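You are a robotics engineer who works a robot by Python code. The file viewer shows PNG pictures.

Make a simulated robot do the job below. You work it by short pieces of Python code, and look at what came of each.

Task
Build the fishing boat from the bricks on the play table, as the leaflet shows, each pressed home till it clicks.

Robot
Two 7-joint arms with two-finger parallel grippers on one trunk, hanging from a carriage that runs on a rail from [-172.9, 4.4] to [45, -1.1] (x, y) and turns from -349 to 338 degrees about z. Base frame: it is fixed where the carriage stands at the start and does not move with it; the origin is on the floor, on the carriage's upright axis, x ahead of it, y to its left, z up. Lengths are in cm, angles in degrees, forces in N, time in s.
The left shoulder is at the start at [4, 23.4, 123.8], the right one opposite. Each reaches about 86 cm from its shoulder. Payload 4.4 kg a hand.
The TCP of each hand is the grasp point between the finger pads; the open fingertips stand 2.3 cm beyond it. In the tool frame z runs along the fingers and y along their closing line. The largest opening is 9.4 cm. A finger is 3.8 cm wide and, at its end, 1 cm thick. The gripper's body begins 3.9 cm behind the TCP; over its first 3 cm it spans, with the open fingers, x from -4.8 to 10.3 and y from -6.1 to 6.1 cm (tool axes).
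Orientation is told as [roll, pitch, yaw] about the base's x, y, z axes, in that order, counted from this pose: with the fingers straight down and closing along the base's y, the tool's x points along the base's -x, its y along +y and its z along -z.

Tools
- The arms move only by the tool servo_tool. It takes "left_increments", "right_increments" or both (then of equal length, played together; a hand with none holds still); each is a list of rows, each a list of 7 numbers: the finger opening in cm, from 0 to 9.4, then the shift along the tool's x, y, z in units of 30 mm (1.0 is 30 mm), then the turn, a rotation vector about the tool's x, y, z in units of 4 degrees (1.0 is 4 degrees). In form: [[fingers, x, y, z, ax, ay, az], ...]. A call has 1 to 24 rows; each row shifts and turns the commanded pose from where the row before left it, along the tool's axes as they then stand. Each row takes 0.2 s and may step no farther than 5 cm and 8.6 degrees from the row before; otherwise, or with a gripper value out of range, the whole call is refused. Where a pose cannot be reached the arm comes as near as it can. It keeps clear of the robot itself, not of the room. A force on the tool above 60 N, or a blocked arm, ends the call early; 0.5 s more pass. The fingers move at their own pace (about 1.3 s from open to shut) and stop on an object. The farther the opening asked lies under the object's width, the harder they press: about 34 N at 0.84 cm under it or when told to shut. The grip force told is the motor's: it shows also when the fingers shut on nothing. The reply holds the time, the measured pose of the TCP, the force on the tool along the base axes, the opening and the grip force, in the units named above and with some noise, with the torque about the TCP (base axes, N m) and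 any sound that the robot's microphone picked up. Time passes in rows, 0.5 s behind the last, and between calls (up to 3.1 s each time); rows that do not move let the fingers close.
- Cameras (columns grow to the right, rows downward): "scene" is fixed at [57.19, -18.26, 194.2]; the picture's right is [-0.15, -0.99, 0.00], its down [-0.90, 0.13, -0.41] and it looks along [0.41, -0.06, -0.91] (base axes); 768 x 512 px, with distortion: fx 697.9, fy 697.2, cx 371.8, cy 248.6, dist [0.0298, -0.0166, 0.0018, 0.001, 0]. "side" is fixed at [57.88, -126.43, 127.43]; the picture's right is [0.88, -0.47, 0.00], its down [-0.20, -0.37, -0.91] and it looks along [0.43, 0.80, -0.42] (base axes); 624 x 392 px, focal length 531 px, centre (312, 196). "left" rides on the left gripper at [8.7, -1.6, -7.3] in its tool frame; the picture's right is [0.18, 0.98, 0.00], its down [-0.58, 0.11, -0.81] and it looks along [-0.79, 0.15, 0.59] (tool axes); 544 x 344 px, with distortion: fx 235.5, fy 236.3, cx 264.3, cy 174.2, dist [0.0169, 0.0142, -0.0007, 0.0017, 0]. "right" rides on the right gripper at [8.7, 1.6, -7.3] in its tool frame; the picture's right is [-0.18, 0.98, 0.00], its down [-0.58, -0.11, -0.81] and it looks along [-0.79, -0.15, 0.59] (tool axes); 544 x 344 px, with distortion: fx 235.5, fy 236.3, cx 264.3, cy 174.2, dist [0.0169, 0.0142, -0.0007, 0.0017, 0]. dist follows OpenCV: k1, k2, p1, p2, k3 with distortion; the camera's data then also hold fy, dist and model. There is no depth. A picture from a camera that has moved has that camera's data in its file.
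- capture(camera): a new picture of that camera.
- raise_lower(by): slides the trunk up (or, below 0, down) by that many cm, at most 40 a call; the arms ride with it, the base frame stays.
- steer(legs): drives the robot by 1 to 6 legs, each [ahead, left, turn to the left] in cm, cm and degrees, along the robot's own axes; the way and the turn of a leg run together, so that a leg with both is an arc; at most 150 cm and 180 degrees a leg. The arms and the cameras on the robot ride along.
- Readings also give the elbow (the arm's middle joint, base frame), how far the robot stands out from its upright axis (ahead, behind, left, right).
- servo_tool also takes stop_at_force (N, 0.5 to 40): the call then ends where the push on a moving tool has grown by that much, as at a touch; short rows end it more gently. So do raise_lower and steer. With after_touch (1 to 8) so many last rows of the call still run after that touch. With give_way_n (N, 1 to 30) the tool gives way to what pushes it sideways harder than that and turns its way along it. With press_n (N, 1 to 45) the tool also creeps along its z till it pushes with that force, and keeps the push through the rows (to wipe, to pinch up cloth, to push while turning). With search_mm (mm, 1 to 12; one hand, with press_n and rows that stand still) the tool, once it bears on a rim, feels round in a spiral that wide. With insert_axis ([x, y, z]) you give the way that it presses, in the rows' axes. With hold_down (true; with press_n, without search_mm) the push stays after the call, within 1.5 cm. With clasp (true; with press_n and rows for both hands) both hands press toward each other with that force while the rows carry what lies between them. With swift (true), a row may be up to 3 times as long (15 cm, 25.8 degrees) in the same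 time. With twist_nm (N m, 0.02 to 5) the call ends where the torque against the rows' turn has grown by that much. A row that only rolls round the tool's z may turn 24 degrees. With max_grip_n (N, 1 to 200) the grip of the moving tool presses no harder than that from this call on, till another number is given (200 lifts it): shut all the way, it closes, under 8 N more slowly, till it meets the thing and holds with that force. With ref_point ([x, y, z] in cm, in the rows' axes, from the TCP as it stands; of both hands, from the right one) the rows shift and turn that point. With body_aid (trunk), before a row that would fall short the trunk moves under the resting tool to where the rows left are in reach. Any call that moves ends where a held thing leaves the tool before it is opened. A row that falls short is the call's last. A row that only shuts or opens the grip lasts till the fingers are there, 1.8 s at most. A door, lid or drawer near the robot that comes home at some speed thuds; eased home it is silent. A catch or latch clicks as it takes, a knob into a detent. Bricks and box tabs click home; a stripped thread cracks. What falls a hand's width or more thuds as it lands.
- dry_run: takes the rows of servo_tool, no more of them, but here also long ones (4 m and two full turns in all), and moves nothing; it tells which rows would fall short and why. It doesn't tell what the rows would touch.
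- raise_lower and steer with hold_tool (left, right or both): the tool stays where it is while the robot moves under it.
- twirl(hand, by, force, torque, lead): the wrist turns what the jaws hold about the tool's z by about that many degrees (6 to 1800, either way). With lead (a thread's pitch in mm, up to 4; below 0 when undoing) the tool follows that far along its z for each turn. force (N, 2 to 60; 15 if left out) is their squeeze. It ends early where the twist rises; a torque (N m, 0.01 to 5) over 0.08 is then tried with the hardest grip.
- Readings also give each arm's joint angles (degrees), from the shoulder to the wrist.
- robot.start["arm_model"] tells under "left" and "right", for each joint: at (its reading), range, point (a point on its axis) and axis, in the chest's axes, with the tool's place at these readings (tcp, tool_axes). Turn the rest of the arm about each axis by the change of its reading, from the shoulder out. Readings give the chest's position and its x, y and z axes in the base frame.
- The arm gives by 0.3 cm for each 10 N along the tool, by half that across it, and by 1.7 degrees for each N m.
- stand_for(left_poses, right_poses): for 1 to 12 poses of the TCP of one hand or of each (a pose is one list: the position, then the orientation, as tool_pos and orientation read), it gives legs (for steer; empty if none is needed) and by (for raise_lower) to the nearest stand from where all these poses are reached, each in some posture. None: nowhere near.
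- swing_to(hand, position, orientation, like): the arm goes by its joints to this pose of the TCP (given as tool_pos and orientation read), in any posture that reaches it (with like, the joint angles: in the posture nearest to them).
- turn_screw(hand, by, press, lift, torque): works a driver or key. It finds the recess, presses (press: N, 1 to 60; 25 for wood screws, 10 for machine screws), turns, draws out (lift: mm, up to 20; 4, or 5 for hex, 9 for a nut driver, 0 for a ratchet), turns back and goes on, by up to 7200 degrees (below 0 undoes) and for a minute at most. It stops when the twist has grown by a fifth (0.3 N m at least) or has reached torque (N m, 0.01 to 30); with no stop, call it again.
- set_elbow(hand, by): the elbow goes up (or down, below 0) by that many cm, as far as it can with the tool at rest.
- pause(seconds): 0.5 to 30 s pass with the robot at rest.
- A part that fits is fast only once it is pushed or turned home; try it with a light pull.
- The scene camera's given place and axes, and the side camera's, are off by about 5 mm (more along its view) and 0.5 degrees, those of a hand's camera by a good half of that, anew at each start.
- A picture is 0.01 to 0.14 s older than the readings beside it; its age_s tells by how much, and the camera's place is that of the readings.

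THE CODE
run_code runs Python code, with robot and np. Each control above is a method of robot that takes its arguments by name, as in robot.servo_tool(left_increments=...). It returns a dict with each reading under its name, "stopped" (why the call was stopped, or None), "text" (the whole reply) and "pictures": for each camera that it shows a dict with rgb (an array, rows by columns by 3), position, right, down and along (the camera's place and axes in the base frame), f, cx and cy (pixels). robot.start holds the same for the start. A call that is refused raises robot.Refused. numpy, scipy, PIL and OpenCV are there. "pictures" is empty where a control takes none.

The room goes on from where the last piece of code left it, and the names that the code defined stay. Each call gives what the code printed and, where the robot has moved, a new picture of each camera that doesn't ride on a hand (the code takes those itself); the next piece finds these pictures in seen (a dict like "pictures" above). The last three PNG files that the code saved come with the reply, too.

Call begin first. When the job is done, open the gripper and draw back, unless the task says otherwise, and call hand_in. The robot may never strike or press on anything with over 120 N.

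Request:
begin()

```text
The code runs in /workdir/runs/start0.
time: 0.0
left_tool_pos: [46.48, 14.61, 106.32]
left_orientation: [0.0, 0.0, 0.0]
left_ft_force: [-0.7, -0.1, 0.1]
left_torque: [-0.02, 0.01, -0.01]
left_gripper_width: 9.42
left_gripper_force: 0.0
left_joint angles: [61.2, 33.0, -55.3, 114.5, 73.9, -115.2, 70.5]
left_elbow: [33.66, 41.64, 109.56]
right_tool_pos: [47.82, -27.46, 102.39]
right_orientation: [0.0, 0.0, 0.1]
right_ft_force: [-0.8, 0.0, 0.3]
right_torque: [0.0, -0.01, -0.02]
right_gripper_width: 9.41
right_gripper_force: 0.1
right_joint angles: [45.8, 44.3, -38.8, 112.5, 66.2, -115.2, 48.8]
right_elbow: [25.6, -48.35, 105.82]
trunk travel left (down, up): [-37.5, 39.5]
robot x, y, heading: [0.42, 0.16, -0.3]
stands out: [53.3, 9.4, 49.6, 56.6]
chest position: [-0.08, 0.07, 123.78]
chest axes: [[1.0, 0.0, 0.0], [0.0, 1.0, 0.0], [0.0, 0.0, 1.0]]
at 0 s; pictures: scene, side
```

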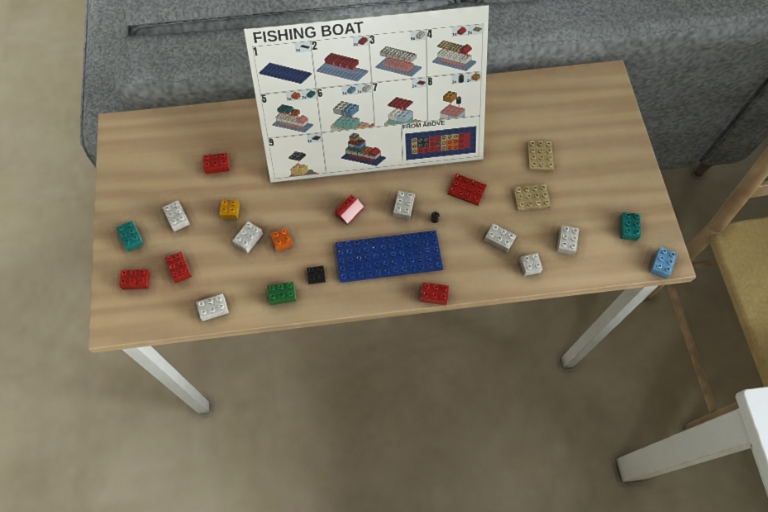

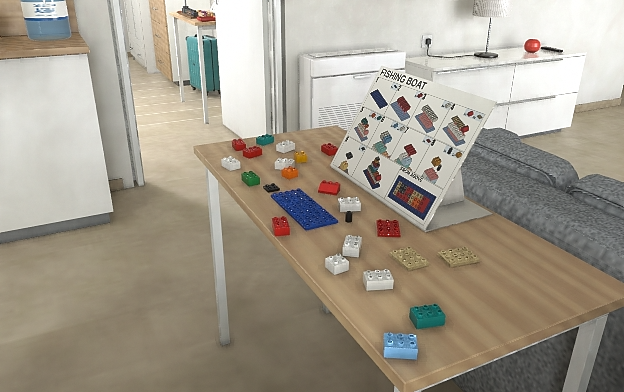

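```python
import json, os
from PIL import Image
print(robot.start.keys())
for k,v in robot.start.items():
    if k not in ('pictures','text'): print(k, v)
for k,v in robot.start['pictures'].items():
    print(k,{a:b for a,b in v.items() if a!='rgb'})
im=Image.fromarray(robot.start['pictures']['scene']['rgb'])
im.crop((230,0,510,190)).resize((1400,950),Image.LANCZOS).save('leaf.png')
im.crop((80,120,700,340)).resize((1860,660),Image.LANCZOS).save('tab.png')
print([m for m in dir(robot) if not m.startswith('_')])
```

```text
dict_keys(['stopped', 'text', 'time', 'left_tool_pos', 'left_orientation', 'left_ft_force', 'left_torque', 'left_gripper_width', 'left_gripper_force', 'left_joint angles', 'left_elbow', 'right_tool_pos', 'right_orientation', 'right_ft_force', 'right_torque', 'right_gripper_width', 'right_gripper_force', 'right_joint angles', 'right_elbow', 'trunk travel left (down, up)', 'robot x, y, heading', 'stands out', 'chest position', 'chest axes', 'pictures', 'arm_model'])
stopped None
time 0.0
left_tool_pos [46.48, 14.61, 106.32]
left_orientation [0.0, 0.0, 0.0]
left_ft_force [-0.7, -0.1, 0.1]
left_torque [-0.02, 0.01, -0.01]
left_gripper_width 9.42
left_gripper_force 0.0
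left_joint angles [61.2, 33.0, -55.3, 114.5, 73.9, -115.2, 70.5]
left_elbow [33.66, 41.64, 109.56]
right_tool_pos [47.82, -27.46, 102.39]
right_orientation [0.0, 0.0, 0.1]
right_ft_force [-0.8, 0.0, 0.3]
right_torque [0.0, -0.01, -0.02]
right_gripper_width 9.41
right_gripper_force 0.1
right_joint angles [45.8, 44.3, -38.8, 112.5, 66.2, -115.2, 48.8]
right_elbow [25.6, -48.35, 105.82]
trunk travel left (down, up) [-37.5, 39.5]
robot x, y, heading [0.42, 0.16, -0.3]
stands out [53.3, 9.4, 49.6, 56.6]
chest position [-0.08, 0.07, 123.78]
chest axes [[1.0, 0.0, 0.0], [0.0, 1.0, 0.0], [0.0, 0.0, 1.0]]
arm_model {'left': {'at': [61.16, 32.97, -55.3, 114.47, 73.9, -115.17, 70.51], 'range': [[-66.0, 170.0], [-23.0, 147.0], [-147.0, 147.0], [2.0, 144.0], [-164.0, 164.0], [-115.0, 115.0], [-172.0, 172.0]], 'point': [[4.0, 16.14, 0.0], [4.0, 23.43, 0.0], [12.26, 29.55, -4.54], [33.6, 41.66, -14.27], [39.71, 33.43, -10.63], [46.4, 14.54, -1.22], [46.4, 14.55, -6.72]], 'axis': [[0.0, -1.0, 0.0], [0.4824, 0.0, 0.8759], [-0.7349, -0.5442, 0.4047], [-0.1252, -0.4776, -0.8696], [-0.3023, 0.8532, -0.4251], [-0.9426, -0.3339, 0.0001], [0.0002, -0.0001, 1.0]], 'slides': [False, False, False, False, False, False, False], 'tcp': [46.4, 14.55, -17.42], 'tool_axes': [[-1.0, -0.0003, 0.0002], [-0.0003, 1.0, 0.0001], [-0.0002, 0.0001, -1.0]]}, 'right': {'at': [45.78, 44.28, -38.81, 112.47, 66.2, -115.16, 48.82], 'range': [[-66.0, 170.0], [-23.0, 147.0], [-147.0, 147.0], [2.0, 144.0], [-164.0, 164.0], [-115.0, 115.0], [-172.0, 172.0]], 'point': [[4.0, -16.14, 0.0], [4.0, -23.44, 0.0], [9.76, -31.28, -5.61], [25.9, -48.18, -17.9], [34.61, -42.56, -14.62], [47.8, -27.48, -5.22], [47.8, -27.48, -10.72]], 'axis': [[0.0, -1.0, 0.0], [-0.6974, 0.0, -0.7167], [0.5131, -0.6982, -0.4993], [0.0472, -0.5579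, 0.8286], [0.5959, 0.6815, 0.4248], [0.7526, -0.6585, 0.0007], [0.0003, -0.0007, -1.0]], 'slides': [False, False, False, False, False, False, False], 'tcp': [47.8, -27.49, -21.42], 'tool_axes': [[-1.0, 0.0002, -0.0003], [0.0002, 1.0, -0.0007], [0.0003, -0.0007, -1.0]]}}
scene {'position': array([ 57.19, -18.26, 194.2 ]), 'right': array([-0.1455, -0.9894,  0.    ]), 'down': array([-0.9011,  0.1325, -0.4129]), 'along': array([ 0.4085, -0.0601, -0.9108]), 'f': 697.9, 'cx': 371.8, 'cy': 248.6, 'fy': 697.2, 'dist': array([ 0.0298, -0.0166,  0.0018,  0.001 ,  0.    ]), 'model': 'radial', 'age_s': 0.041}
right {'position': array([ 39.08, -25.63, 109.69]), 'right': array([ 1.864e-01,  9.825e-01, -5.000e-04]), 'down': array([ 0.5803, -0.1096,  0.807 ]), 'along': array([ 0.7928, -0.1507, -0.5905]), 'f': 235.5, 'cx': 264.3, 'cy': 174.2, 'fy': 236.3, 'dist': array([ 0.0169,  0.0142, -0.0007,  0.0017,  0.    ]), 'model': 'radial', 'age_s': 0.03}
left {'position': array([ 37.72,  12.87, 113.78]), 'right': array([-1.837e-01,  9.830e-01, -6.000e-04]), 'down': array([0.5815, 0.1091, 0.8061]), 'along': array([ 0.7925,  0.1477, -0.5917]), 'f': 235.5, 'cx': 264.3, 'cy': 174.2, 'fy': 236.3, 'dist': array([ 0.0169,  0.0142, -0.0007,  0.0017,  0.    ]), 'model': 'radial', 'age_s': 0.023}
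side {'position': array([  57.88, -126.43,  127.43]), 'right': array([ 0.8819, -0.4714,  0.    ]), 'down': array([-0.1963, -0.3672, -0.9092]), 'along': array([ 0.4286,  0.8019, -0.4164]), 'f': 531.4, 'cx': 312.0, 'cy': 196.0, 'age_s': 0.042}
['Refused', 'start']
at 0 s; pictures: leaf.png, tab.png
```

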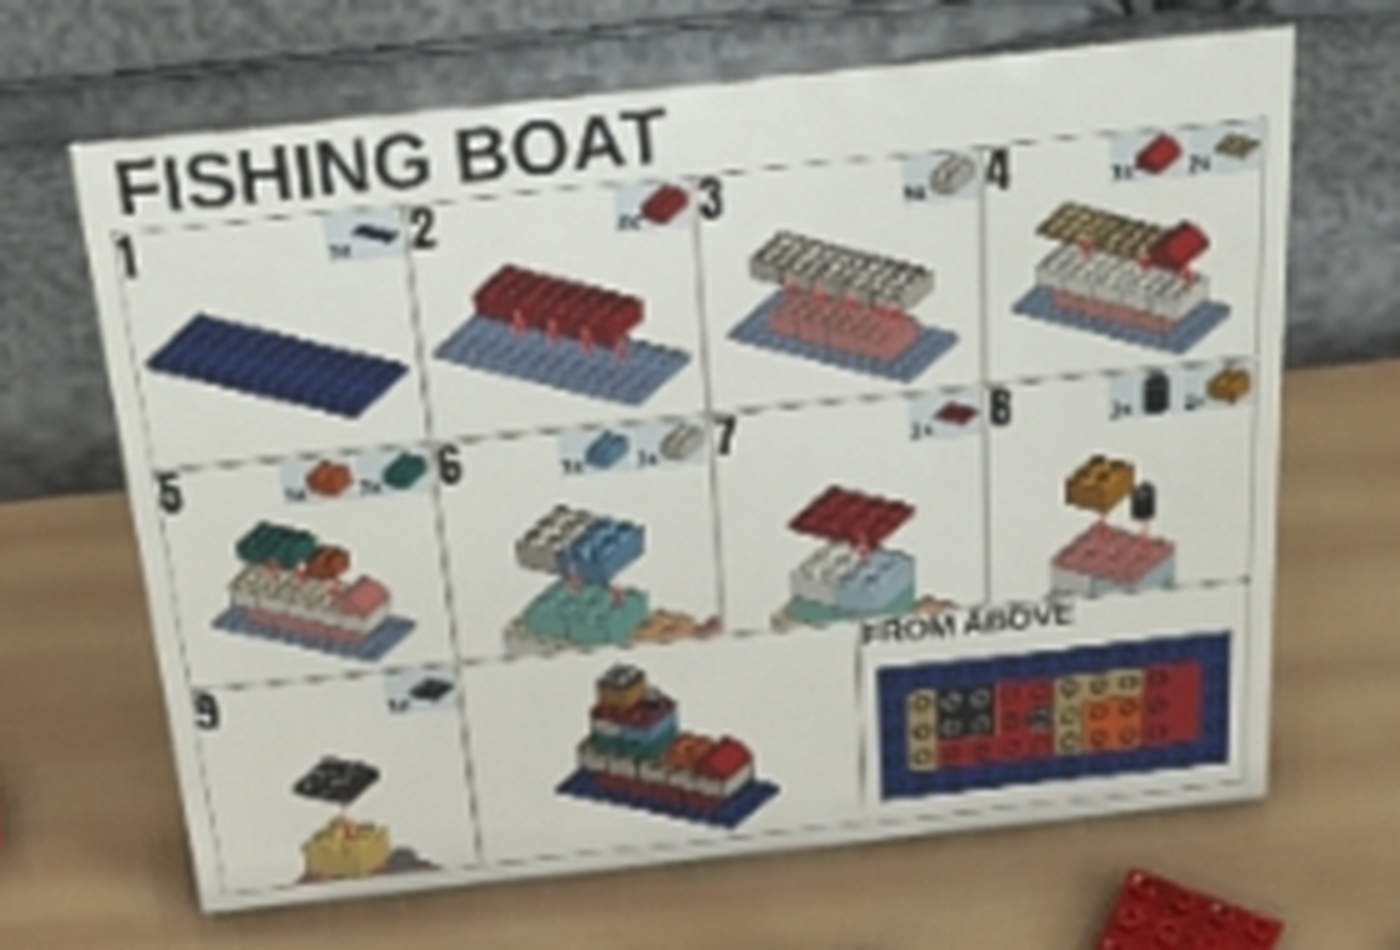

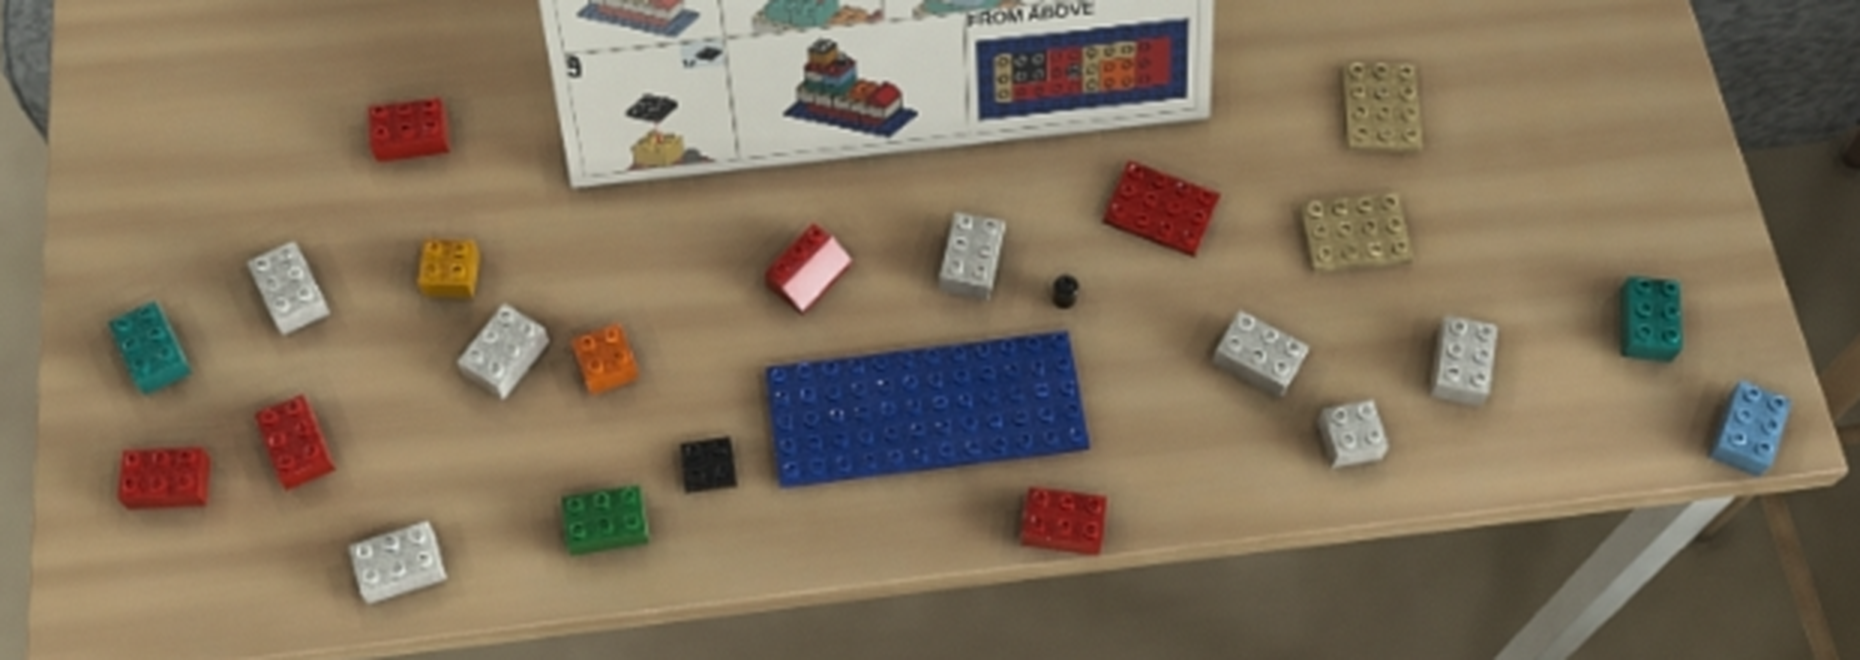

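```python
import cv2
from scipy.spatial.transform import Rotation as Rot
def camK(c):
    return np.array([[c['f'],0,c['cx']],[0,c.get('fy',c['f']),c['cy']],[0,0,1.]]), np.array(c.get('dist',np.zeros(5)),float)
def camR(c):
    R=np.array([c['right'],c['down'],c['along']],float).T
    u,s,vt=np.linalg.svd(R); return u@vt
def ray(c,uv):
    K,d=camK(c)
    p=cv2.undistortPoints(np.array(uv,float).reshape(-1,1,2),K,d).reshape(-1,2)
    v=np.c_[p,np.ones(len(p))]@camR(c).T
    return v/np.linalg.norm(v,axis=1,keepdims=True)
def onz(c,uv,z):
    v=ray(c,uv); p=np.array(c['position'],float)
    return p+v*((z-p[2])/v[:,2])[:,None]
def proj(c,P):
    K,d=camK(c); R=camR(c)
    Q=(np.array(P,float).reshape(-1,3)-c['position'])@R
    return cv2.projectPoints(Q,np.zeros(3),np.zeros(3),K,d)[0].reshape(-1,2)
def tri(obs):
    A=np.zeros((3,3));b=np.zeros(3)
    for c,uv in obs:
        v=ray(c,uv)[0];M=np.eye(3)-np.outer(v,v);A+=M;b+=M@c['position']
    P=np.linalg.solve(A,b)
    return P,[np.round(proj(c,P)[0]-uv,1) for c,uv in obs]
S0=robot.start['pictures']
sc,sd=S0['scene'],S0['side']
for n,a,b in [('tableFR',(696,279),(404,386)),('tableFL',(89,348),(193,147)),('plateFL',(340,281),(271,194)),('plateFR',(443,269),(304,232)),('plateBR',(436,231),(338,222)),('leafBR',(484,159),(426,232)),('leafBL',(271,182),(331,165)),('leafTR',(489,5),(497,103)),('leafTL',(244,29),(382,67))]:
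    print(n,tri([(sc,a),(sd,b)]))
a=np.hstack([S0['left']['rgb'],S0['right']['rgb']]); Image.fromarray(a).save('h.png')
Image.fromarray(sd['rgb']).crop((180,50,624,392)).resize((1776,1368),Image.LANCZOS).save('sd.png')
```

```text
tableFR (array([ 95.5663655 , -83.97414803,  74.07098233]), [array([-0.5,  4.2]), array([ 5. , -2.7])])
tableFL (array([98.8674901 , 26.30650779, 73.59390703]), [array([-0.2,  3.2]), array([ 1.7, -0.7])])
plateFL (array([104.52123545, -19.28169697,  74.870323  ]), [array([-0.2,  2.9]), array([ 2., -1.])])
plateFR (array([103.98753617, -38.43133956,  74.04059752]), [array([-0.4,  5.3]), array([ 4.1, -2.1])])
plateBR (array([112.00097759, -38.5591304 ,  74.41483027]), [array([-0.5,  3.8]), array([ 3. , -1.6])])
leafBR (array([126.33105298, -50.87363107,  74.25681802]), [array([-0.9,  4.1]), array([ 3.4, -2. ])])
leafBL (array([127.40736673,  -8.48965776,  74.48560178]), [array([-0.4,  2.8]), array([ 1.8, -1. ])])
leafTR (array([141.60799945, -50.95819565, 100.26301673]), [array([-2. ,  5.2]), array([ 3.8, -2.9])])
leafTL (array([142.90830855,  -8.48507075,  99.98966728]), [array([-0.9,  4.5]), array([ 2.3, -1.8])])
at 0 s; pictures: h.png, sd.png
```

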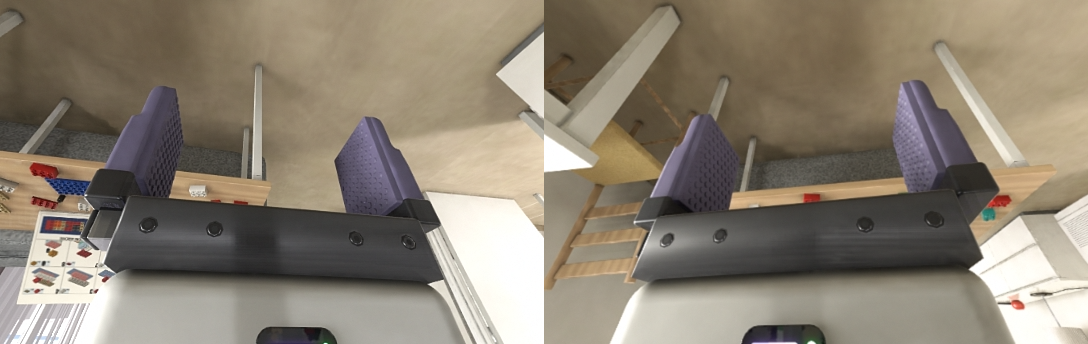

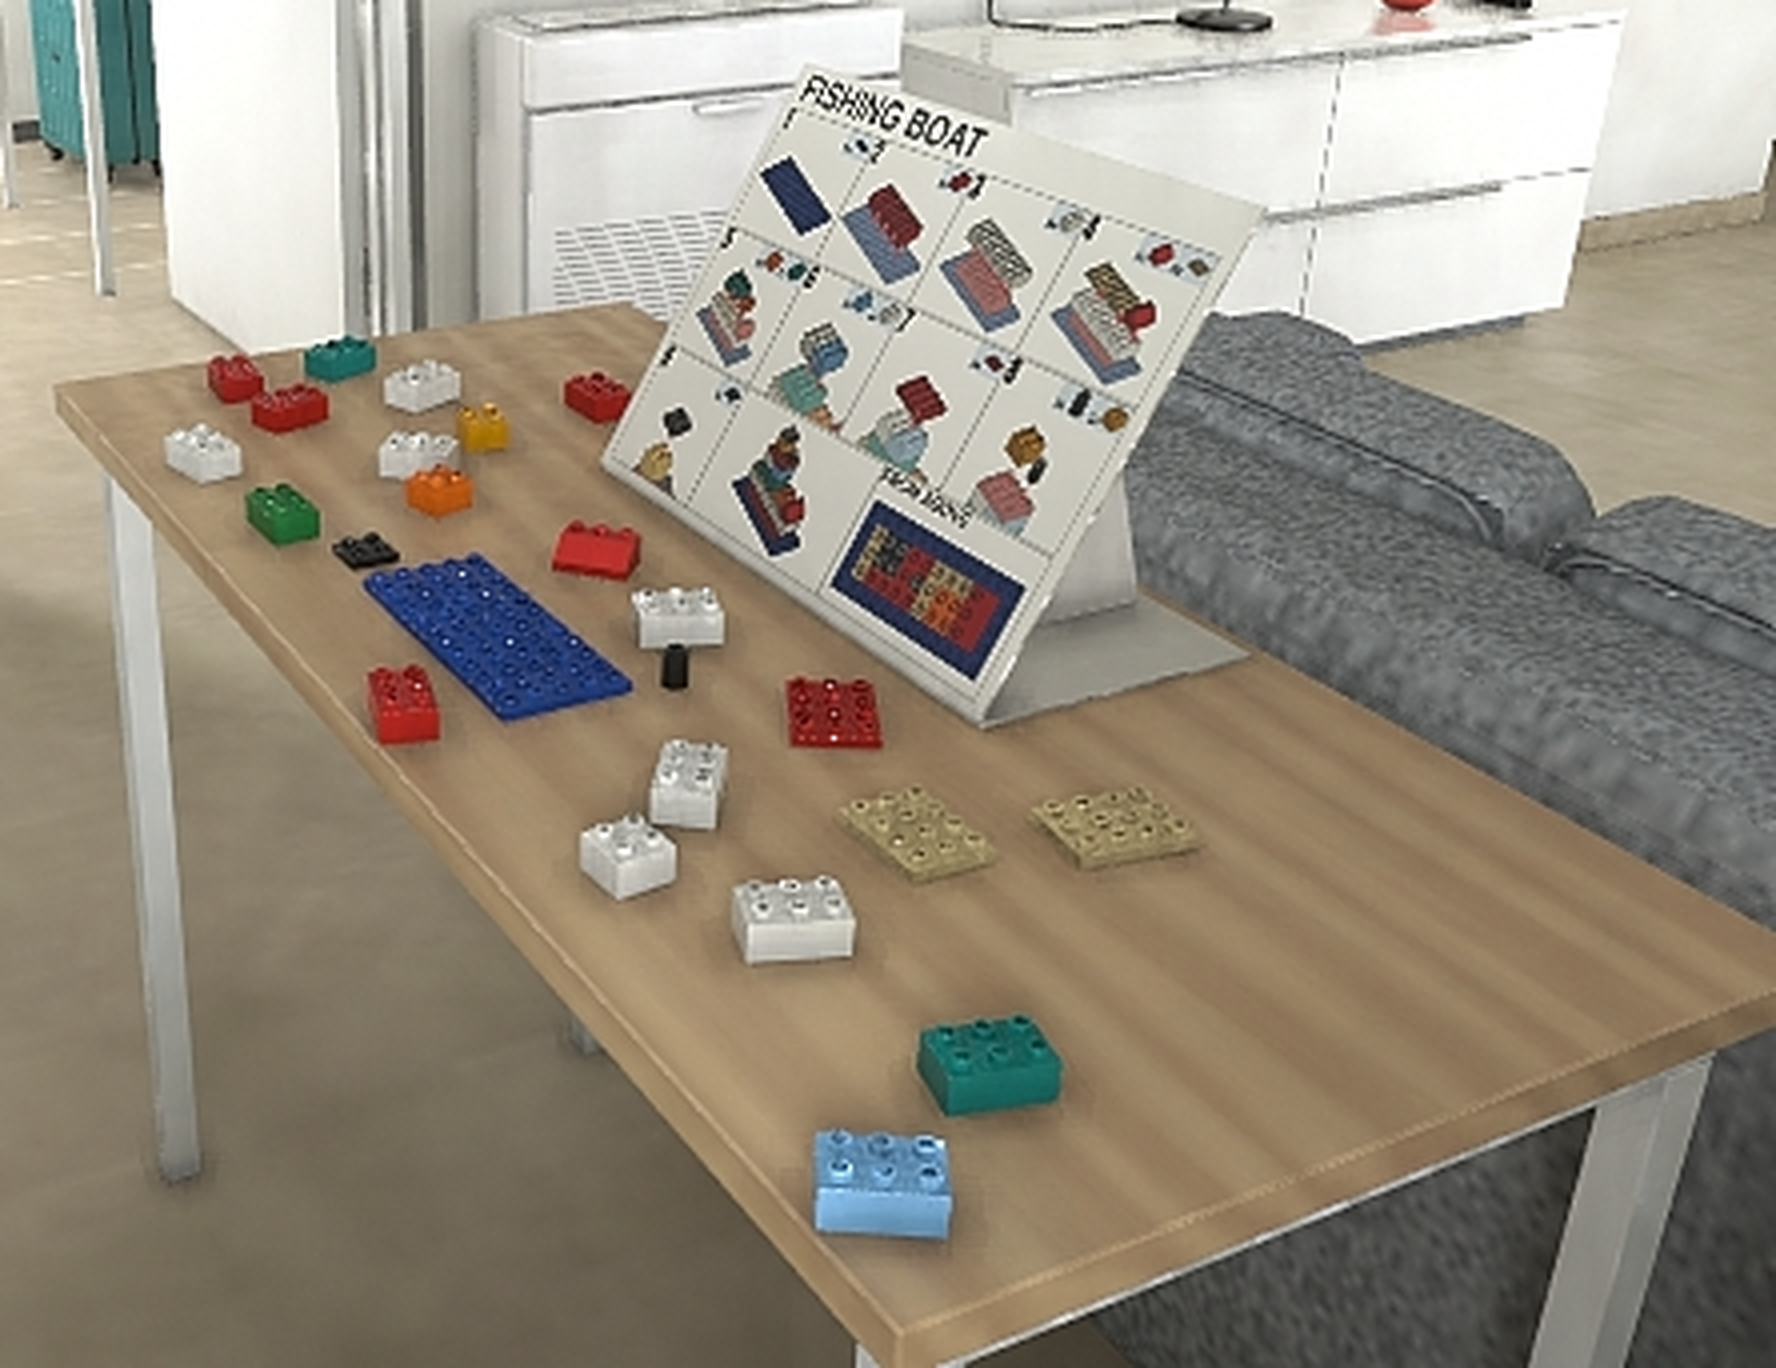

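```python
px={'red1':(216,161),'white1':(175,213),'yellow':(229,208),'teal1':(129,233),'white2':(247,235),'orange':(280,238),'red2':(177,265),'red3':(134,277),'white3':(212,305),'green':(281,291),'blackplate':(316,273),'slope':(349,208),'white4':(404,203),'blackround':(435,215),'redplate':(467,188),'tan1':(540,153),'tan2':(532,196),'white5':(501,235),'white6':(568,238),'white22':(531,262),'teal2':(630,223),'blue':(664,260),'red4':(434,291),'base':(388,255)}
rough={}
for n,p in px.items():
    z=74.8 if n in('blackplate','redplate','tan1','tan2','base') else 76
    rough[n]=onz(sc,p,z)[0]; P=rough[n]
    print(n,np.round(P,1),'dist from rail end',round(np.hypot(P[0]-45,P[1]+1.1),1))
am=robot.start['arm_model']['left']; p=np.array(am['point'])
print(np.linalg.norm(p[3]-p[1]),np.linalg.norm(p[5]-p[3]),np.linalg.norm(np.array(am['tcp'])-p[5]))
for n in ['tan1','blue','red1','base']:
    P=rough[n]
    try: print(n,robot.stand_for(right_poses=[[P[0],P[1],77,0,0,0]])['text'])
    except Exception as e: print(n,e)
```

```text
red1 [133.5   1.6  76. ] dist from rail end 88.5
white1 [123.    9.9  76. ] dist from rail end 78.8
yellow [122.6  -0.3  76. ] dist from rail end 77.6
teal1 [120.   18.5  76. ] dist from rail end 77.6
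white2 [116.4  -3.3  76. ] dist from rail end 71.4
orange [114.9  -9.4  76. ] dist from rail end 70.4
red2 [112.2   9.8  76. ] dist from rail end 68.0
red3 [110.9  17.6  76. ] dist from rail end 68.5
white3 [103.4   3.9  76. ] dist from rail end 58.6
green [104.3  -8.6  76. ] dist from rail end 59.7
blackplate [107.3 -15.2  74.8] dist from rail end 63.9
slope [119.3 -23.   76. ] dist from rail end 77.4
white4 [118.8 -33.6  76. ] dist from rail end 80.6
blackround [115.4 -39.   76. ] dist from rail end 79.9
redplate [120.9 -46.4  74.8] dist from rail end 88.4
tan1 [126.6 -62.4  74.8] dist from rail end 102.1
tan2 [117.3 -58.5  74.8] dist from rail end 92.4
white5 [109.5 -50.4  76. ] dist from rail end 81.2
white6 [107.  -62.6  76. ] dist from rail end 87.4
white22 [103.3 -54.6  76. ] dist from rail end 79.1
teal2 [108.4 -74.9  76. ] dist from rail end 97.3
blue [100.2 -78.8  76. ] dist from rail end 95.3
red4 [100.2 -36.   76. ] dist from rail end 65.3
base [109.  -28.9  74.8] dist from rail end 69.8
37.57826233342888 32.70530385121043 16.20000308641946
tan1 legs: None
by: None
blue legs: None
by: None
red1 legs: [[44.68, -1.13, 0.0], [0.0, 0.0, 90.0]]
by: -30.0
base legs: [[44.68, -1.13, 0.0], [0.0, 0.0, 15.0]]
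by: -20.0
at 0 s; pictures: scene, side
```

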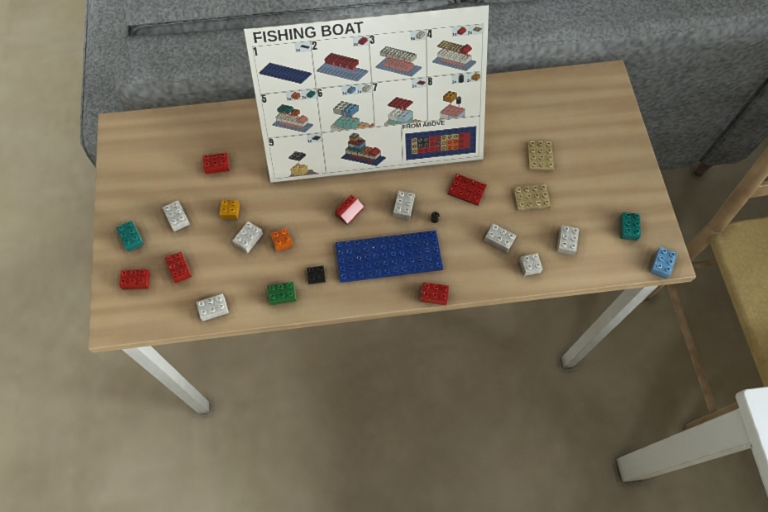

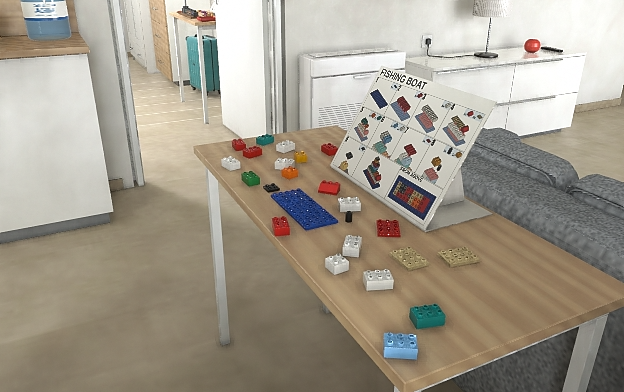

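```python
print('white table corner',onz(sc,(738,393),75),onz(sc,(622,468),0))
print('chair',onz(sc,(690,255),45),onz(sc,(768,150),85))
print('table corners',onz(sc,[(696,279),(89,348),(98,113),(624,60)],74.2))
R0=np.array([[-1,0,0],[0,1,0],[0,0,-1.]])
def ori2R(o): return Rot.from_euler('xyz',o,degrees=True).as_matrix()@R0
def R2ori(R): return Rot.from_matrix(R@R0.T).as_euler('xyz',degrees=True)
AM=robot.start['arm_model']
def fk(hand,q,pts=False):
    m=AM[hand]; R=np.eye(3); t=np.zeros(3); P=[]
    for i in range(7):
        a=np.array(m['axis'][i]);a=a/np.linalg.norm(a);p=np.array(m['point'][i])
        P.append(R@p+t)
        Ri=Rot.from_rotvec(a*np.radians(q[i]-m['at'][i])).as_matrix()
        t=R@(p-Ri@p)+t; R=R@Ri
    pos=R@np.array(m['tcp'])+t; Rt=R@np.array(m['tool_axes']).T
    return (pos,Rt,np.array(P)) if pts else (pos,Rt)
from scipy.optimize import least_squares
def Rz(d): return Rot.from_euler('z',d,degrees=True).as_matrix()
def ik(hand,pos,R,chest,head,q0,w=0.01,elbz=None):
    C=Rz(head); p=C.T@(np.array(pos)-chest); Rt=C.T@R
    rg=np.array(AM[hand]['range'])
    def f(q):
        a,b,P=fk(hand,q,True)
        r=[a-p,20*Rot.from_matrix(b@Rt.T).as_rotvec(),w*(q-q0)/10]
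        if elbz is not None: r.append([0.02*(P[3,2]+chest[2]-elbz)])
        return np.concatenate(r)
    s=least_squares(f,np.clip(q0,rg[:,0]+1.1,rg[:,1]-1.1),bounds=(rg[:,0]+1,rg[:,1]-1))
    a,b,P=fk(hand,s.x,True)
    return s.x,np.linalg.norm(s.fun[:6]),P@C.T+chest
q0=np.array(AM['right']['at'])
for head in (40,55,70):
  for cz in (104,):
    ch=np.array([45,-1.1,cz]); print(head,cz)
    for n in ['base','red1','teal1','red4','white3','white6','redplate','tan2']:
        P=rough[n]
        q,e,pts=ik('right',[P[0],P[1],77],ori2R([0,0,0]),ch,head,q0,elbz=cz)
        print('  ',n,np.round(q),round(e,2),np.round(pts[3]))
```

```text
white table corner [[ 74.97959992 -83.76590732  75.        ]] [[ 71.33588049 -87.47891046   0.        ]]
chair [[ 111.80606679 -100.98109026   45.        ]] [[115.27548557 -99.61168734  85.        ]]
table corners [[ 96.3123373  -84.26576921  74.2       ]
 [ 99.23794426  26.05369689  74.2       ]
 [149.69843896  25.24416287  74.2       ]
 [147.10558334 -85.99955777  74.2       ]]
40 104
   base [-65.  77.  53. 103.  82. -79.  42.] 0.0 [ 83. -48. 100.]
   red1 [ 77.  29. -48.  10.  53. -80.  19.] 2.45 [99. -7. 98.]
   teal1 [  88.   26. -112.   42.  106.  -74.   53.] 0.0 [ 99.  -5. 102.]
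   red4 [  85.  117. -106.  115.   83.  -70.   38.] 0.0 [ 74. -52. 105.]
   white3 [  89.   61. -106.  108.   84.  -74.   88.] 0.0 [ 99. -27. 103.]
   white6 [  84.  110. -111.   57.  108.  -69.  -17.] 0.0 [ 79. -51. 104.]
   redplate [ 33.  89. -55.  51. 104. -73.  -1.] 0.0 [ 90. -43. 102.]
   tan2 [ 27.  88. -59.  28. 118. -74. -24.] 0.0 [ 90. -43. 101.]
55 104
   base [  86.  124. -107.  106.   86.  -70.   38.] 0.0 [ 83. -45. 104.]
   red1 [  83.   58. -104.   32.  106.  -76.   27.] 0.0 [104. -10. 100.]
   teal1 [  88.   55. -106.   66.   96.  -73.   65.] 0.0 [104.  -8. 102.]
   red4 [-65. 133. -74. 115.  87.  52.  77.] 0.0 [103. -10. 113.]
   white3 [ 59.  85. -76. 119.  79. -77.  90.] 0.0 [100. -28. 101.]
   white6 [ -22.   94. -122.   49.   61.   66.  105.] 0.0 [ 96. -34. 105.]
   redplate [  83.  109. -113.   52.  111.  -69.   -7.] 0.0 [ 91. -40. 104.]
   tan2 [ 124.  107. -118.   14.   83.  -82.  -36.] 0.01 [ 93. -37.  98.]
70 104
   base [-65. 122. -80. 104.  83.  57.  92.] 0.0 [105.  -2. 111.]
   red1 [ 52.  85. -69.  49.  99. -75.  32.] 0.0 [105. -13. 101.]
   teal1 [ 72.  81. -86.  79.  90. -76.  69.] 0.0 [106. -10. 101.]
   red4 [-65. 113. -86. 110.  90.  62.  73.] 0.0 [106.  -8. 109.]
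   white3 [-65.  65.  54. 126.  74. -85.  85.] 0.0 [ 97. -28.  97.]
   white6 [ -65.   62. -126.   22.  107.   84.  113.] 0.01 [ 92. -34.  97.]
   redplate [ -38.   89. -115.   42.   70.   72.  120.] 0.0 [103. -21. 102.]
   tan2 [ -65.   65. -131.   10.  110.   79.  127.] 2.19 [ 94. -33.  98.]
at 0 s; pictures: none, as the robot has not moved
```

```python
ST={'r':robot.start}
def upd(r,show=False):
    if 'right_tool_pos' in r: ST['r']=r
    if show: print(r['text'])
    return r
r=upd(robot.steer(legs=[[44.68,-1.13,0.0],[0,0,50]]),True)
```

```text
time: 5.1
left_tool_pos: [62.85, 44.05, 106.51]
left_orientation: [0.0, 0.1, 50.9]
left_ft_force: [0.7, -0.1, -0.5]
left_torque: [-0.04, 0.03, 0.06]
left_gripper_width: 9.42
left_gripper_force: 0.0
left_joint angles: [61.1, 33.0, -55.3, 114.5, 73.9, -115.2, 70.5]
left_elbow: [33.52, 51.26, 109.57]
right_tool_pos: [96.25, 18.41, 102.37]
right_orientation: [0.0, 0.0, 50.7]
right_ft_force: [0.9, 0.4, 0.4]
right_torque: [0.04, 0.04, 0.03]
right_gripper_width: 9.41
right_gripper_force: 0.1
right_joint angles: [45.8, 44.3, -38.8, 112.5, 66.2, -115.2, 48.8]
right_elbow: [98.63, -11.54, 105.88]
trunk travel left (down, up): [-37.5, 39.5]
robot x, y, heading: [44.7, -1.2, 50.6]
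stands out: [53.3, 9.4, 49.6, 56.6]
chest position: [44.63, -1.22, 123.78]
chest axes: [[0.6326, 0.7745, 0.0], [-0.7745, 0.6326, -0.0002], [-0.0001, 0.0001, 1.0]]
at 5 s; pictures: scene, side
```

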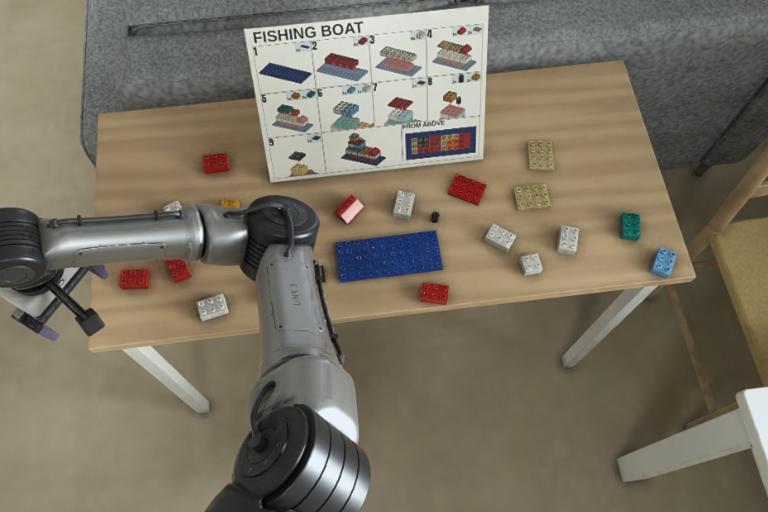

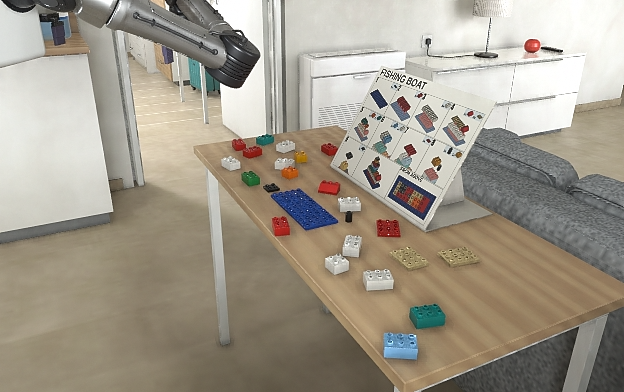

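```python
GR={'right':9.4,'left':9.4}
def pose(hand='right',r=None):
    r=r or ST['r']
    return np.array(r[hand+'_tool_pos'],float),ori2R(r[hand+'_orientation'])
def mkrows(p0,Ra,p1,Rb,g,step=3.0,astep=6.0,n=None,ease=False):
    rv=Rot.from_matrix(Ra.T@Rb).as_rotvec()
    d=np.array(p1)-p0
    if n is None: n=max(1,int(np.ceil(max(np.linalg.norm(d)/step,np.degrees(np.linalg.norm(rv))/astep)-1e-9)))
    rows=[];R=Ra
    for i in range(n):
        rows.append([float(g)]+list(map(float,R.T@(d/n)/3.0))+list(map(float,np.degrees(rv/n)/4)))
        R=R@Rot.from_rotvec(rv/n).as_matrix()
    return rows
def brief(r,hand='right'):
    extra=[l for l in r['text'].split('\n') if not any(l.startswith(k) for k in ('time','left_','right_','trunk travel','robot x','stands out','chest '))]
    print('t',r['time'],'pos',r[hand+'_tool_pos'],'ori',r[hand+'_orientation'],'F',r[hand+'_ft_force'],'T',r[hand+'_torque'],'w',r[hand+'_gripper_width'],r[hand+'_gripper_force'],'q',np.round(r[hand+'_joint angles']).astype(int).tolist(),'elb',np.round(r[hand+'_elbow']).tolist(),'stop',r['stopped'],extra if extra else '')
def servo(rows,hand='right',v=True,**kw):
    r=None
    for i in range(0,len(rows),24):
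        r=upd(robot.servo_tool(**{hand+'_increments':rows[i:i+24]},**kw))
        if r['stopped']: break
    GR[hand]=rows[-1][0]
    if v: brief(r,hand)
    return r
def goto(p,R=None,g=None,hand='right',step=3.0,astep=6.0,v=True,**kw):
    p0,Ra=pose(hand)
    if R is None: R=Ra
    R=np.array(R,float)
    if R.shape==(3,): R=ori2R(R)
    g=GR[hand] if g is None else g
    return servo(mkrows(p0,Ra,p,R,g,step,astep),hand,v,**kw)
def dry(p,R,hand='right'):
    p0,Ra=pose(hand); R=np.array(R,float)
    if R.shape==(3,): R=ori2R(R)
    rows=mkrows(p0,Ra,p,R,GR[hand],4.5,8)
    if len(rows)>24: rows=mkrows(p0,Ra,p,R,GR[hand],n=24)
    return robot.dry_run(**{hand+'_increments':rows})['text']
def cap(cam='right'):
    r=robot.capture(camera=cam); upd(r)
    return r['pictures'][cam]
print(dry([104,-25,104],[0,0,0]))
r=goto([104,-25,104],[0,0,0])
r=robot.capture(camera='right'); print(r.keys()); print(r['text'])
c=r['pictures']['right']
Image.fromarray(c['rgb'][::-1,::-1]).resize((1088,688),Image.LANCZOS).save('h.png')
```

```text
every row is in reach
t 8.6 pos [104.09, -24.87, 104.3] ori [-0.1, -0.1, 0.3] F [0.2, 0.2, -0.5] T [-0.02, 0.05, -0.01] w 9.41 0.1 q [39, 125, -73, 120, 102, -54, 46] elb [83.0, -42.0, 139.0] stop None ["right joints allow a turn about the tool's z of: [170.0, -220.0]"]
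dict_keys(['stopped', 'text', 'taken', 'pictures'])
taken
at 9 s; pictures: scene, side, h.png
```

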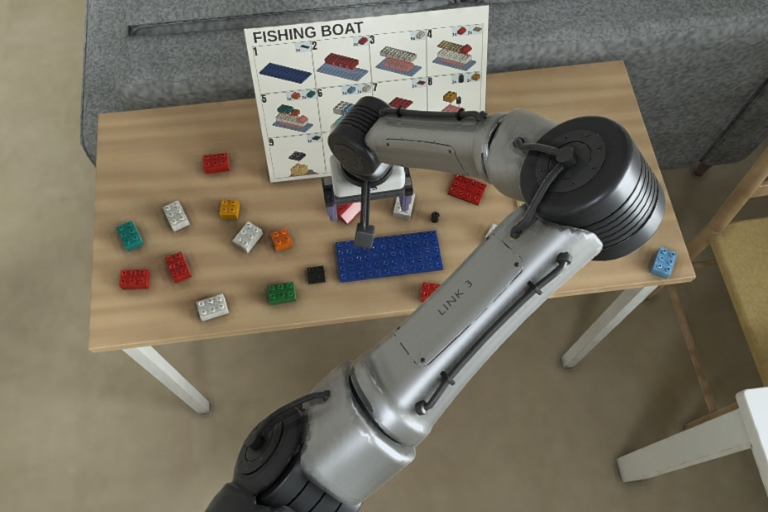

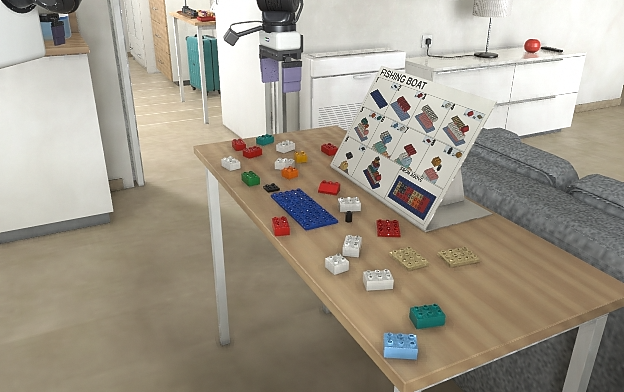

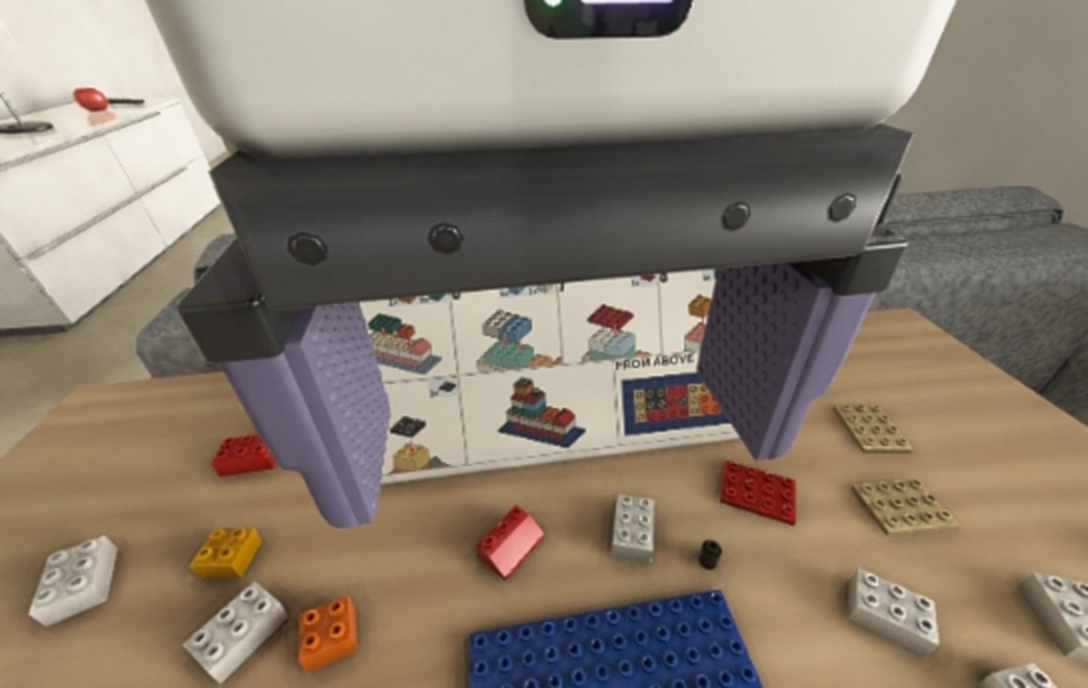

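```python
cA=c
r=upd(robot.raise_lower(by=-17,hold_tool='right')); brief(r); print(r['chest position'],r['left_tool_pos'])
goto([108,-30,100],[0,-20,0])
cB=cap()
goto([108,-18,100],[0,-20,0])
cC=cap()
goto([108,-42,100],[0,-20,0])
cD=cap()
def big(c,s=2): return Image.fromarray(c['rgb'][::-1,::-1]).resize((544*s,344*s),Image.LANCZOS)
big(cB).save('b.png');big(cC).save('c.png');big(cD).save('d.png')
```

```text
t 11.8 pos [104.19, -24.71, 104.3] ori [-0.2, -0.1, 0.3] F [-0.4, 0.3, 0.7] T [-0.02, -0.02, 0.0] w 9.41 0.1 q [41, 136, -53, 116, 120, -76, 38] elb [77.0, -42.0, 127.0] stop None 
[44.69, -1.06, 106.81] [62.72, 43.92, 89.33]
t 13.1 pos [107.86, -29.89, 99.92] ori [0.2, -19.9, -0.1] F [-0.1, -0.7, -0.6] T [0.01, -0.02, -0.04] w 9.41 0.0 q [49, 138, -67, 118, 101, -54, 39] elb [74.0, -45.0, 125.0] stop None ["right joints allow a turn about the tool's z of: [140.0, -210.0]"]
t 14.4 pos [108.05, -18.21, 99.86] ori [0.1, -19.8, -0.2] F [-0.2, -0.6, 0.6] T [-0.02, -0.01, 0.01] w 9.41 0.1 q [37, 129, -50, 124, 95, -59, 61] elb [82.0, -41.0, 125.0] stop None ["right joints allow a turn about the tool's z of: [110.0, -230.0]"]
t 16.5 pos [107.83, -41.88, 100.21] ori [0.2, -20.3, 0.0] F [-0.3, -0.8, 0.2] T [0.04, 0.02, -0.01] w 9.41 0.0 q [58, 142, -78, 105, 107, -56, 16] elb [71.0, -47.0, 122.0] stop None ["right joints allow a turn about the tool's z of: [180.0, -190.0]"]
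at 16 s; pictures: scene, side, b.png, c.png, d.png
```

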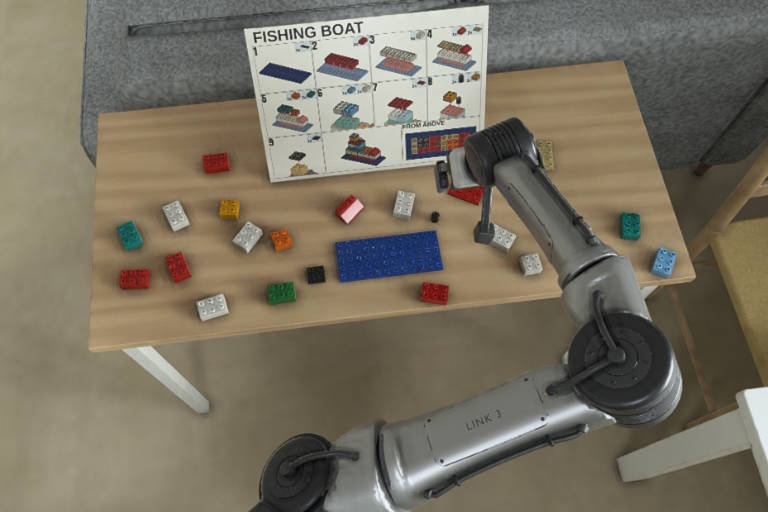

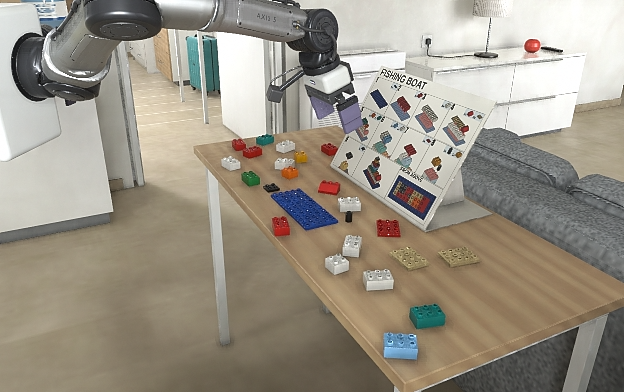

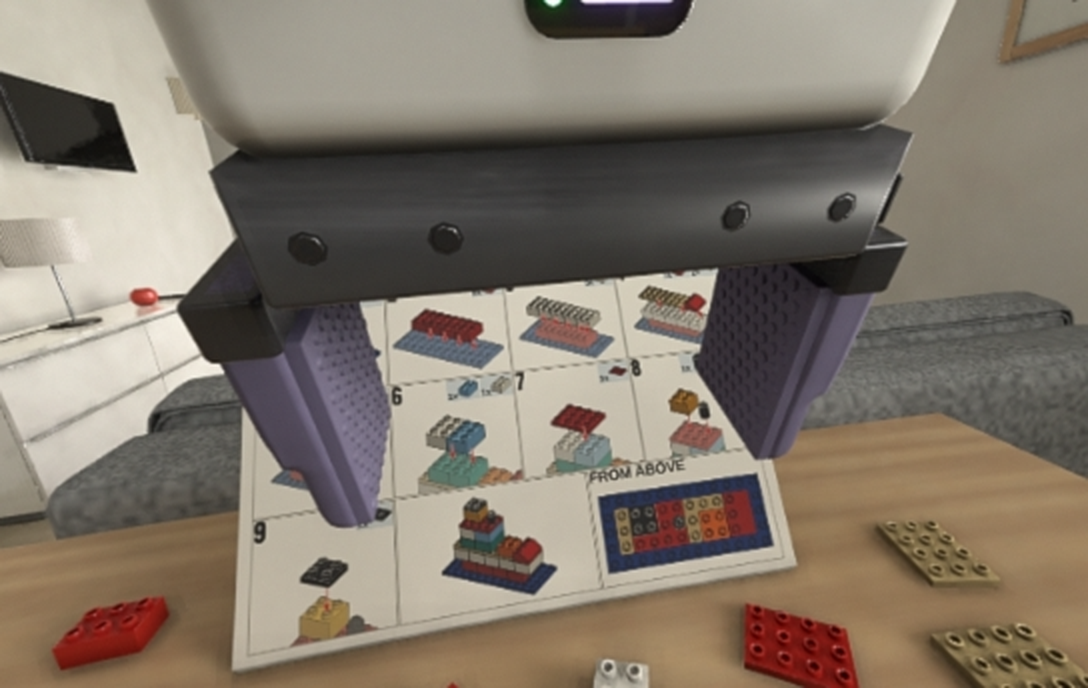

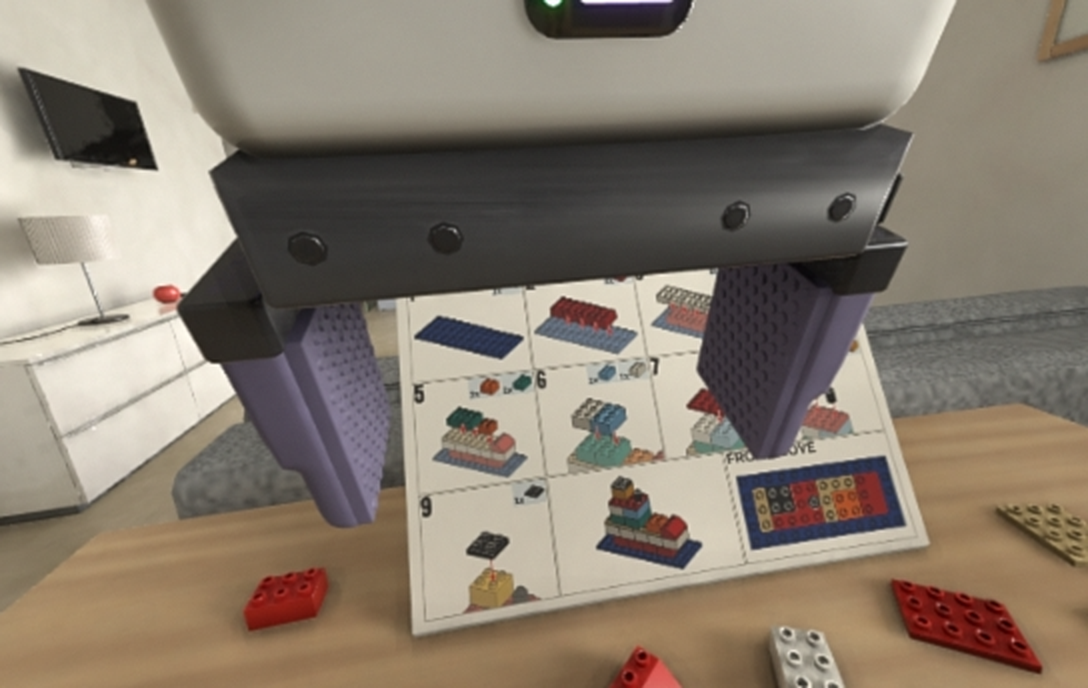

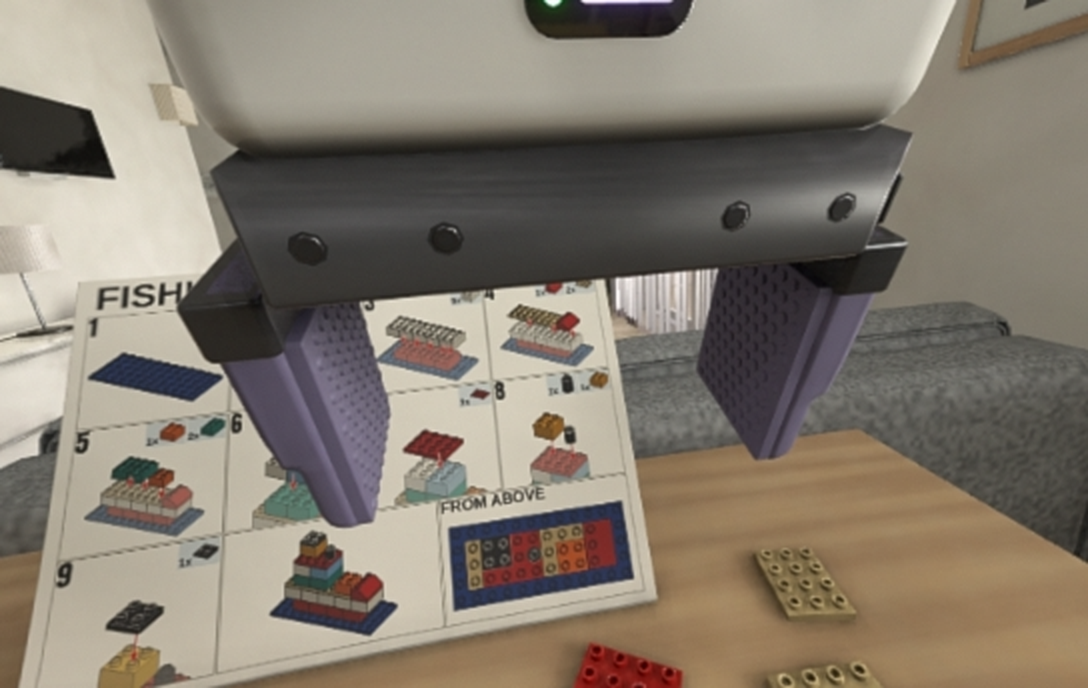

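```python
def unbig(uv,s=2): 
    uv=np.array(uv,float); return np.array([543,343])-((uv+0.5)/s-0.5)
pts={'BL':[(cB,(233,665)),(cC,(413,631))],'BR':[(cB,(796,563)),(cC,(929,543)),(cD,(657,598))],
 'x56':[(cB,(397,498)),(cC,(548,476)),(cD,(223,532))],'x23':[(cB,(515,371)),(cC,(649,357))]}
for k,v in pts.items(): print(k,tri([(c,unbig(u)) for c,u in v]))
print(proj(cD,[[142.9,-8.5,100]]),unbig((80,283)))
L=[]
for i in range(8):
    r=upd(robot.pause(seconds=0.5)); c=cap()
    L.append(r['right_tool_pos']+r['right_orientation']+r['right_ft_force']+list(c['position'])+list(c['along']))
np.set_printoptions(suppress=True,linewidth=200,precision=3)
print(np.array(L)); print(np.std(L,axis=0))
```

```text
BL (array([126.44838953,  -8.88348391,  74.48051902]), [array([ 0.3, -1.3]), array([-0. ,  1.2])])
BR (array([124.98233591, -50.68621573,  74.61598845]), [array([-0.5, -1.5]), array([0.2, 0.5]), array([0.2, 1. ])])
x56 (array([130.28836557, -20.10049209,  82.77054013]), [array([ 0.9, -0.7]), array([-0.4,  0.5]), array([-0.6,  0.2])])
x23 (array([134.83378533, -30.298241  ,  90.10149719]), [array([-0.1, -0.6]), array([0.1, 0.6])])
[[499.94219841 202.70827217]] [503.25 201.75]
[[107.94  -41.69  100.18    0.1   -20.3     0.     -0.2    -0.1    -1.     97.21  -40.05  104.08    0.949  -0.148  -0.279]
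 [107.95  -41.68  100.18    0.1   -20.3     0.      0.      0.3     0.2    97.21  -40.03  104.08    0.949  -0.148  -0.279]
 [107.95  -41.68  100.18    0.1   -20.3     0.      0.6     0.     -0.1    97.22  -40.04  104.08    0.949  -0.148  -0.279]
 [107.95  -41.68  100.18    0.1   -20.3     0.      0.5    -0.9     0.2    97.21  -40.04  104.08    0.949  -0.148  -0.279]
 [107.95  -41.68  100.19    0.1   -20.3     0.      0.8     0.      0.4    97.21  -40.04  104.08    0.949  -0.148  -0.279]
 [107.95  -41.68  100.19    0.1   -20.3     0.     -0.4     0.1     0.6    97.21  -40.04  104.08    0.949  -0.148  -0.279]
 [107.95  -41.68  100.18    0.1   -20.3     0.     -0.9     0.1    -0.3    97.21  -40.04  104.08    0.949  -0.148  -0.279]
 [107.95  -41.68  100.18    0.1   -20.3     0.     -0.2    -0.2     0.3    97.21  -40.04  104.08    0.949  -0.148  -0.279]]
[0.003 0.003 0.004 0.    0.    0.    0.536 0.337 0.472 0.003 0.005 0.    0.    0.    0.   ]
at 21 s; pictures: scene, side
```

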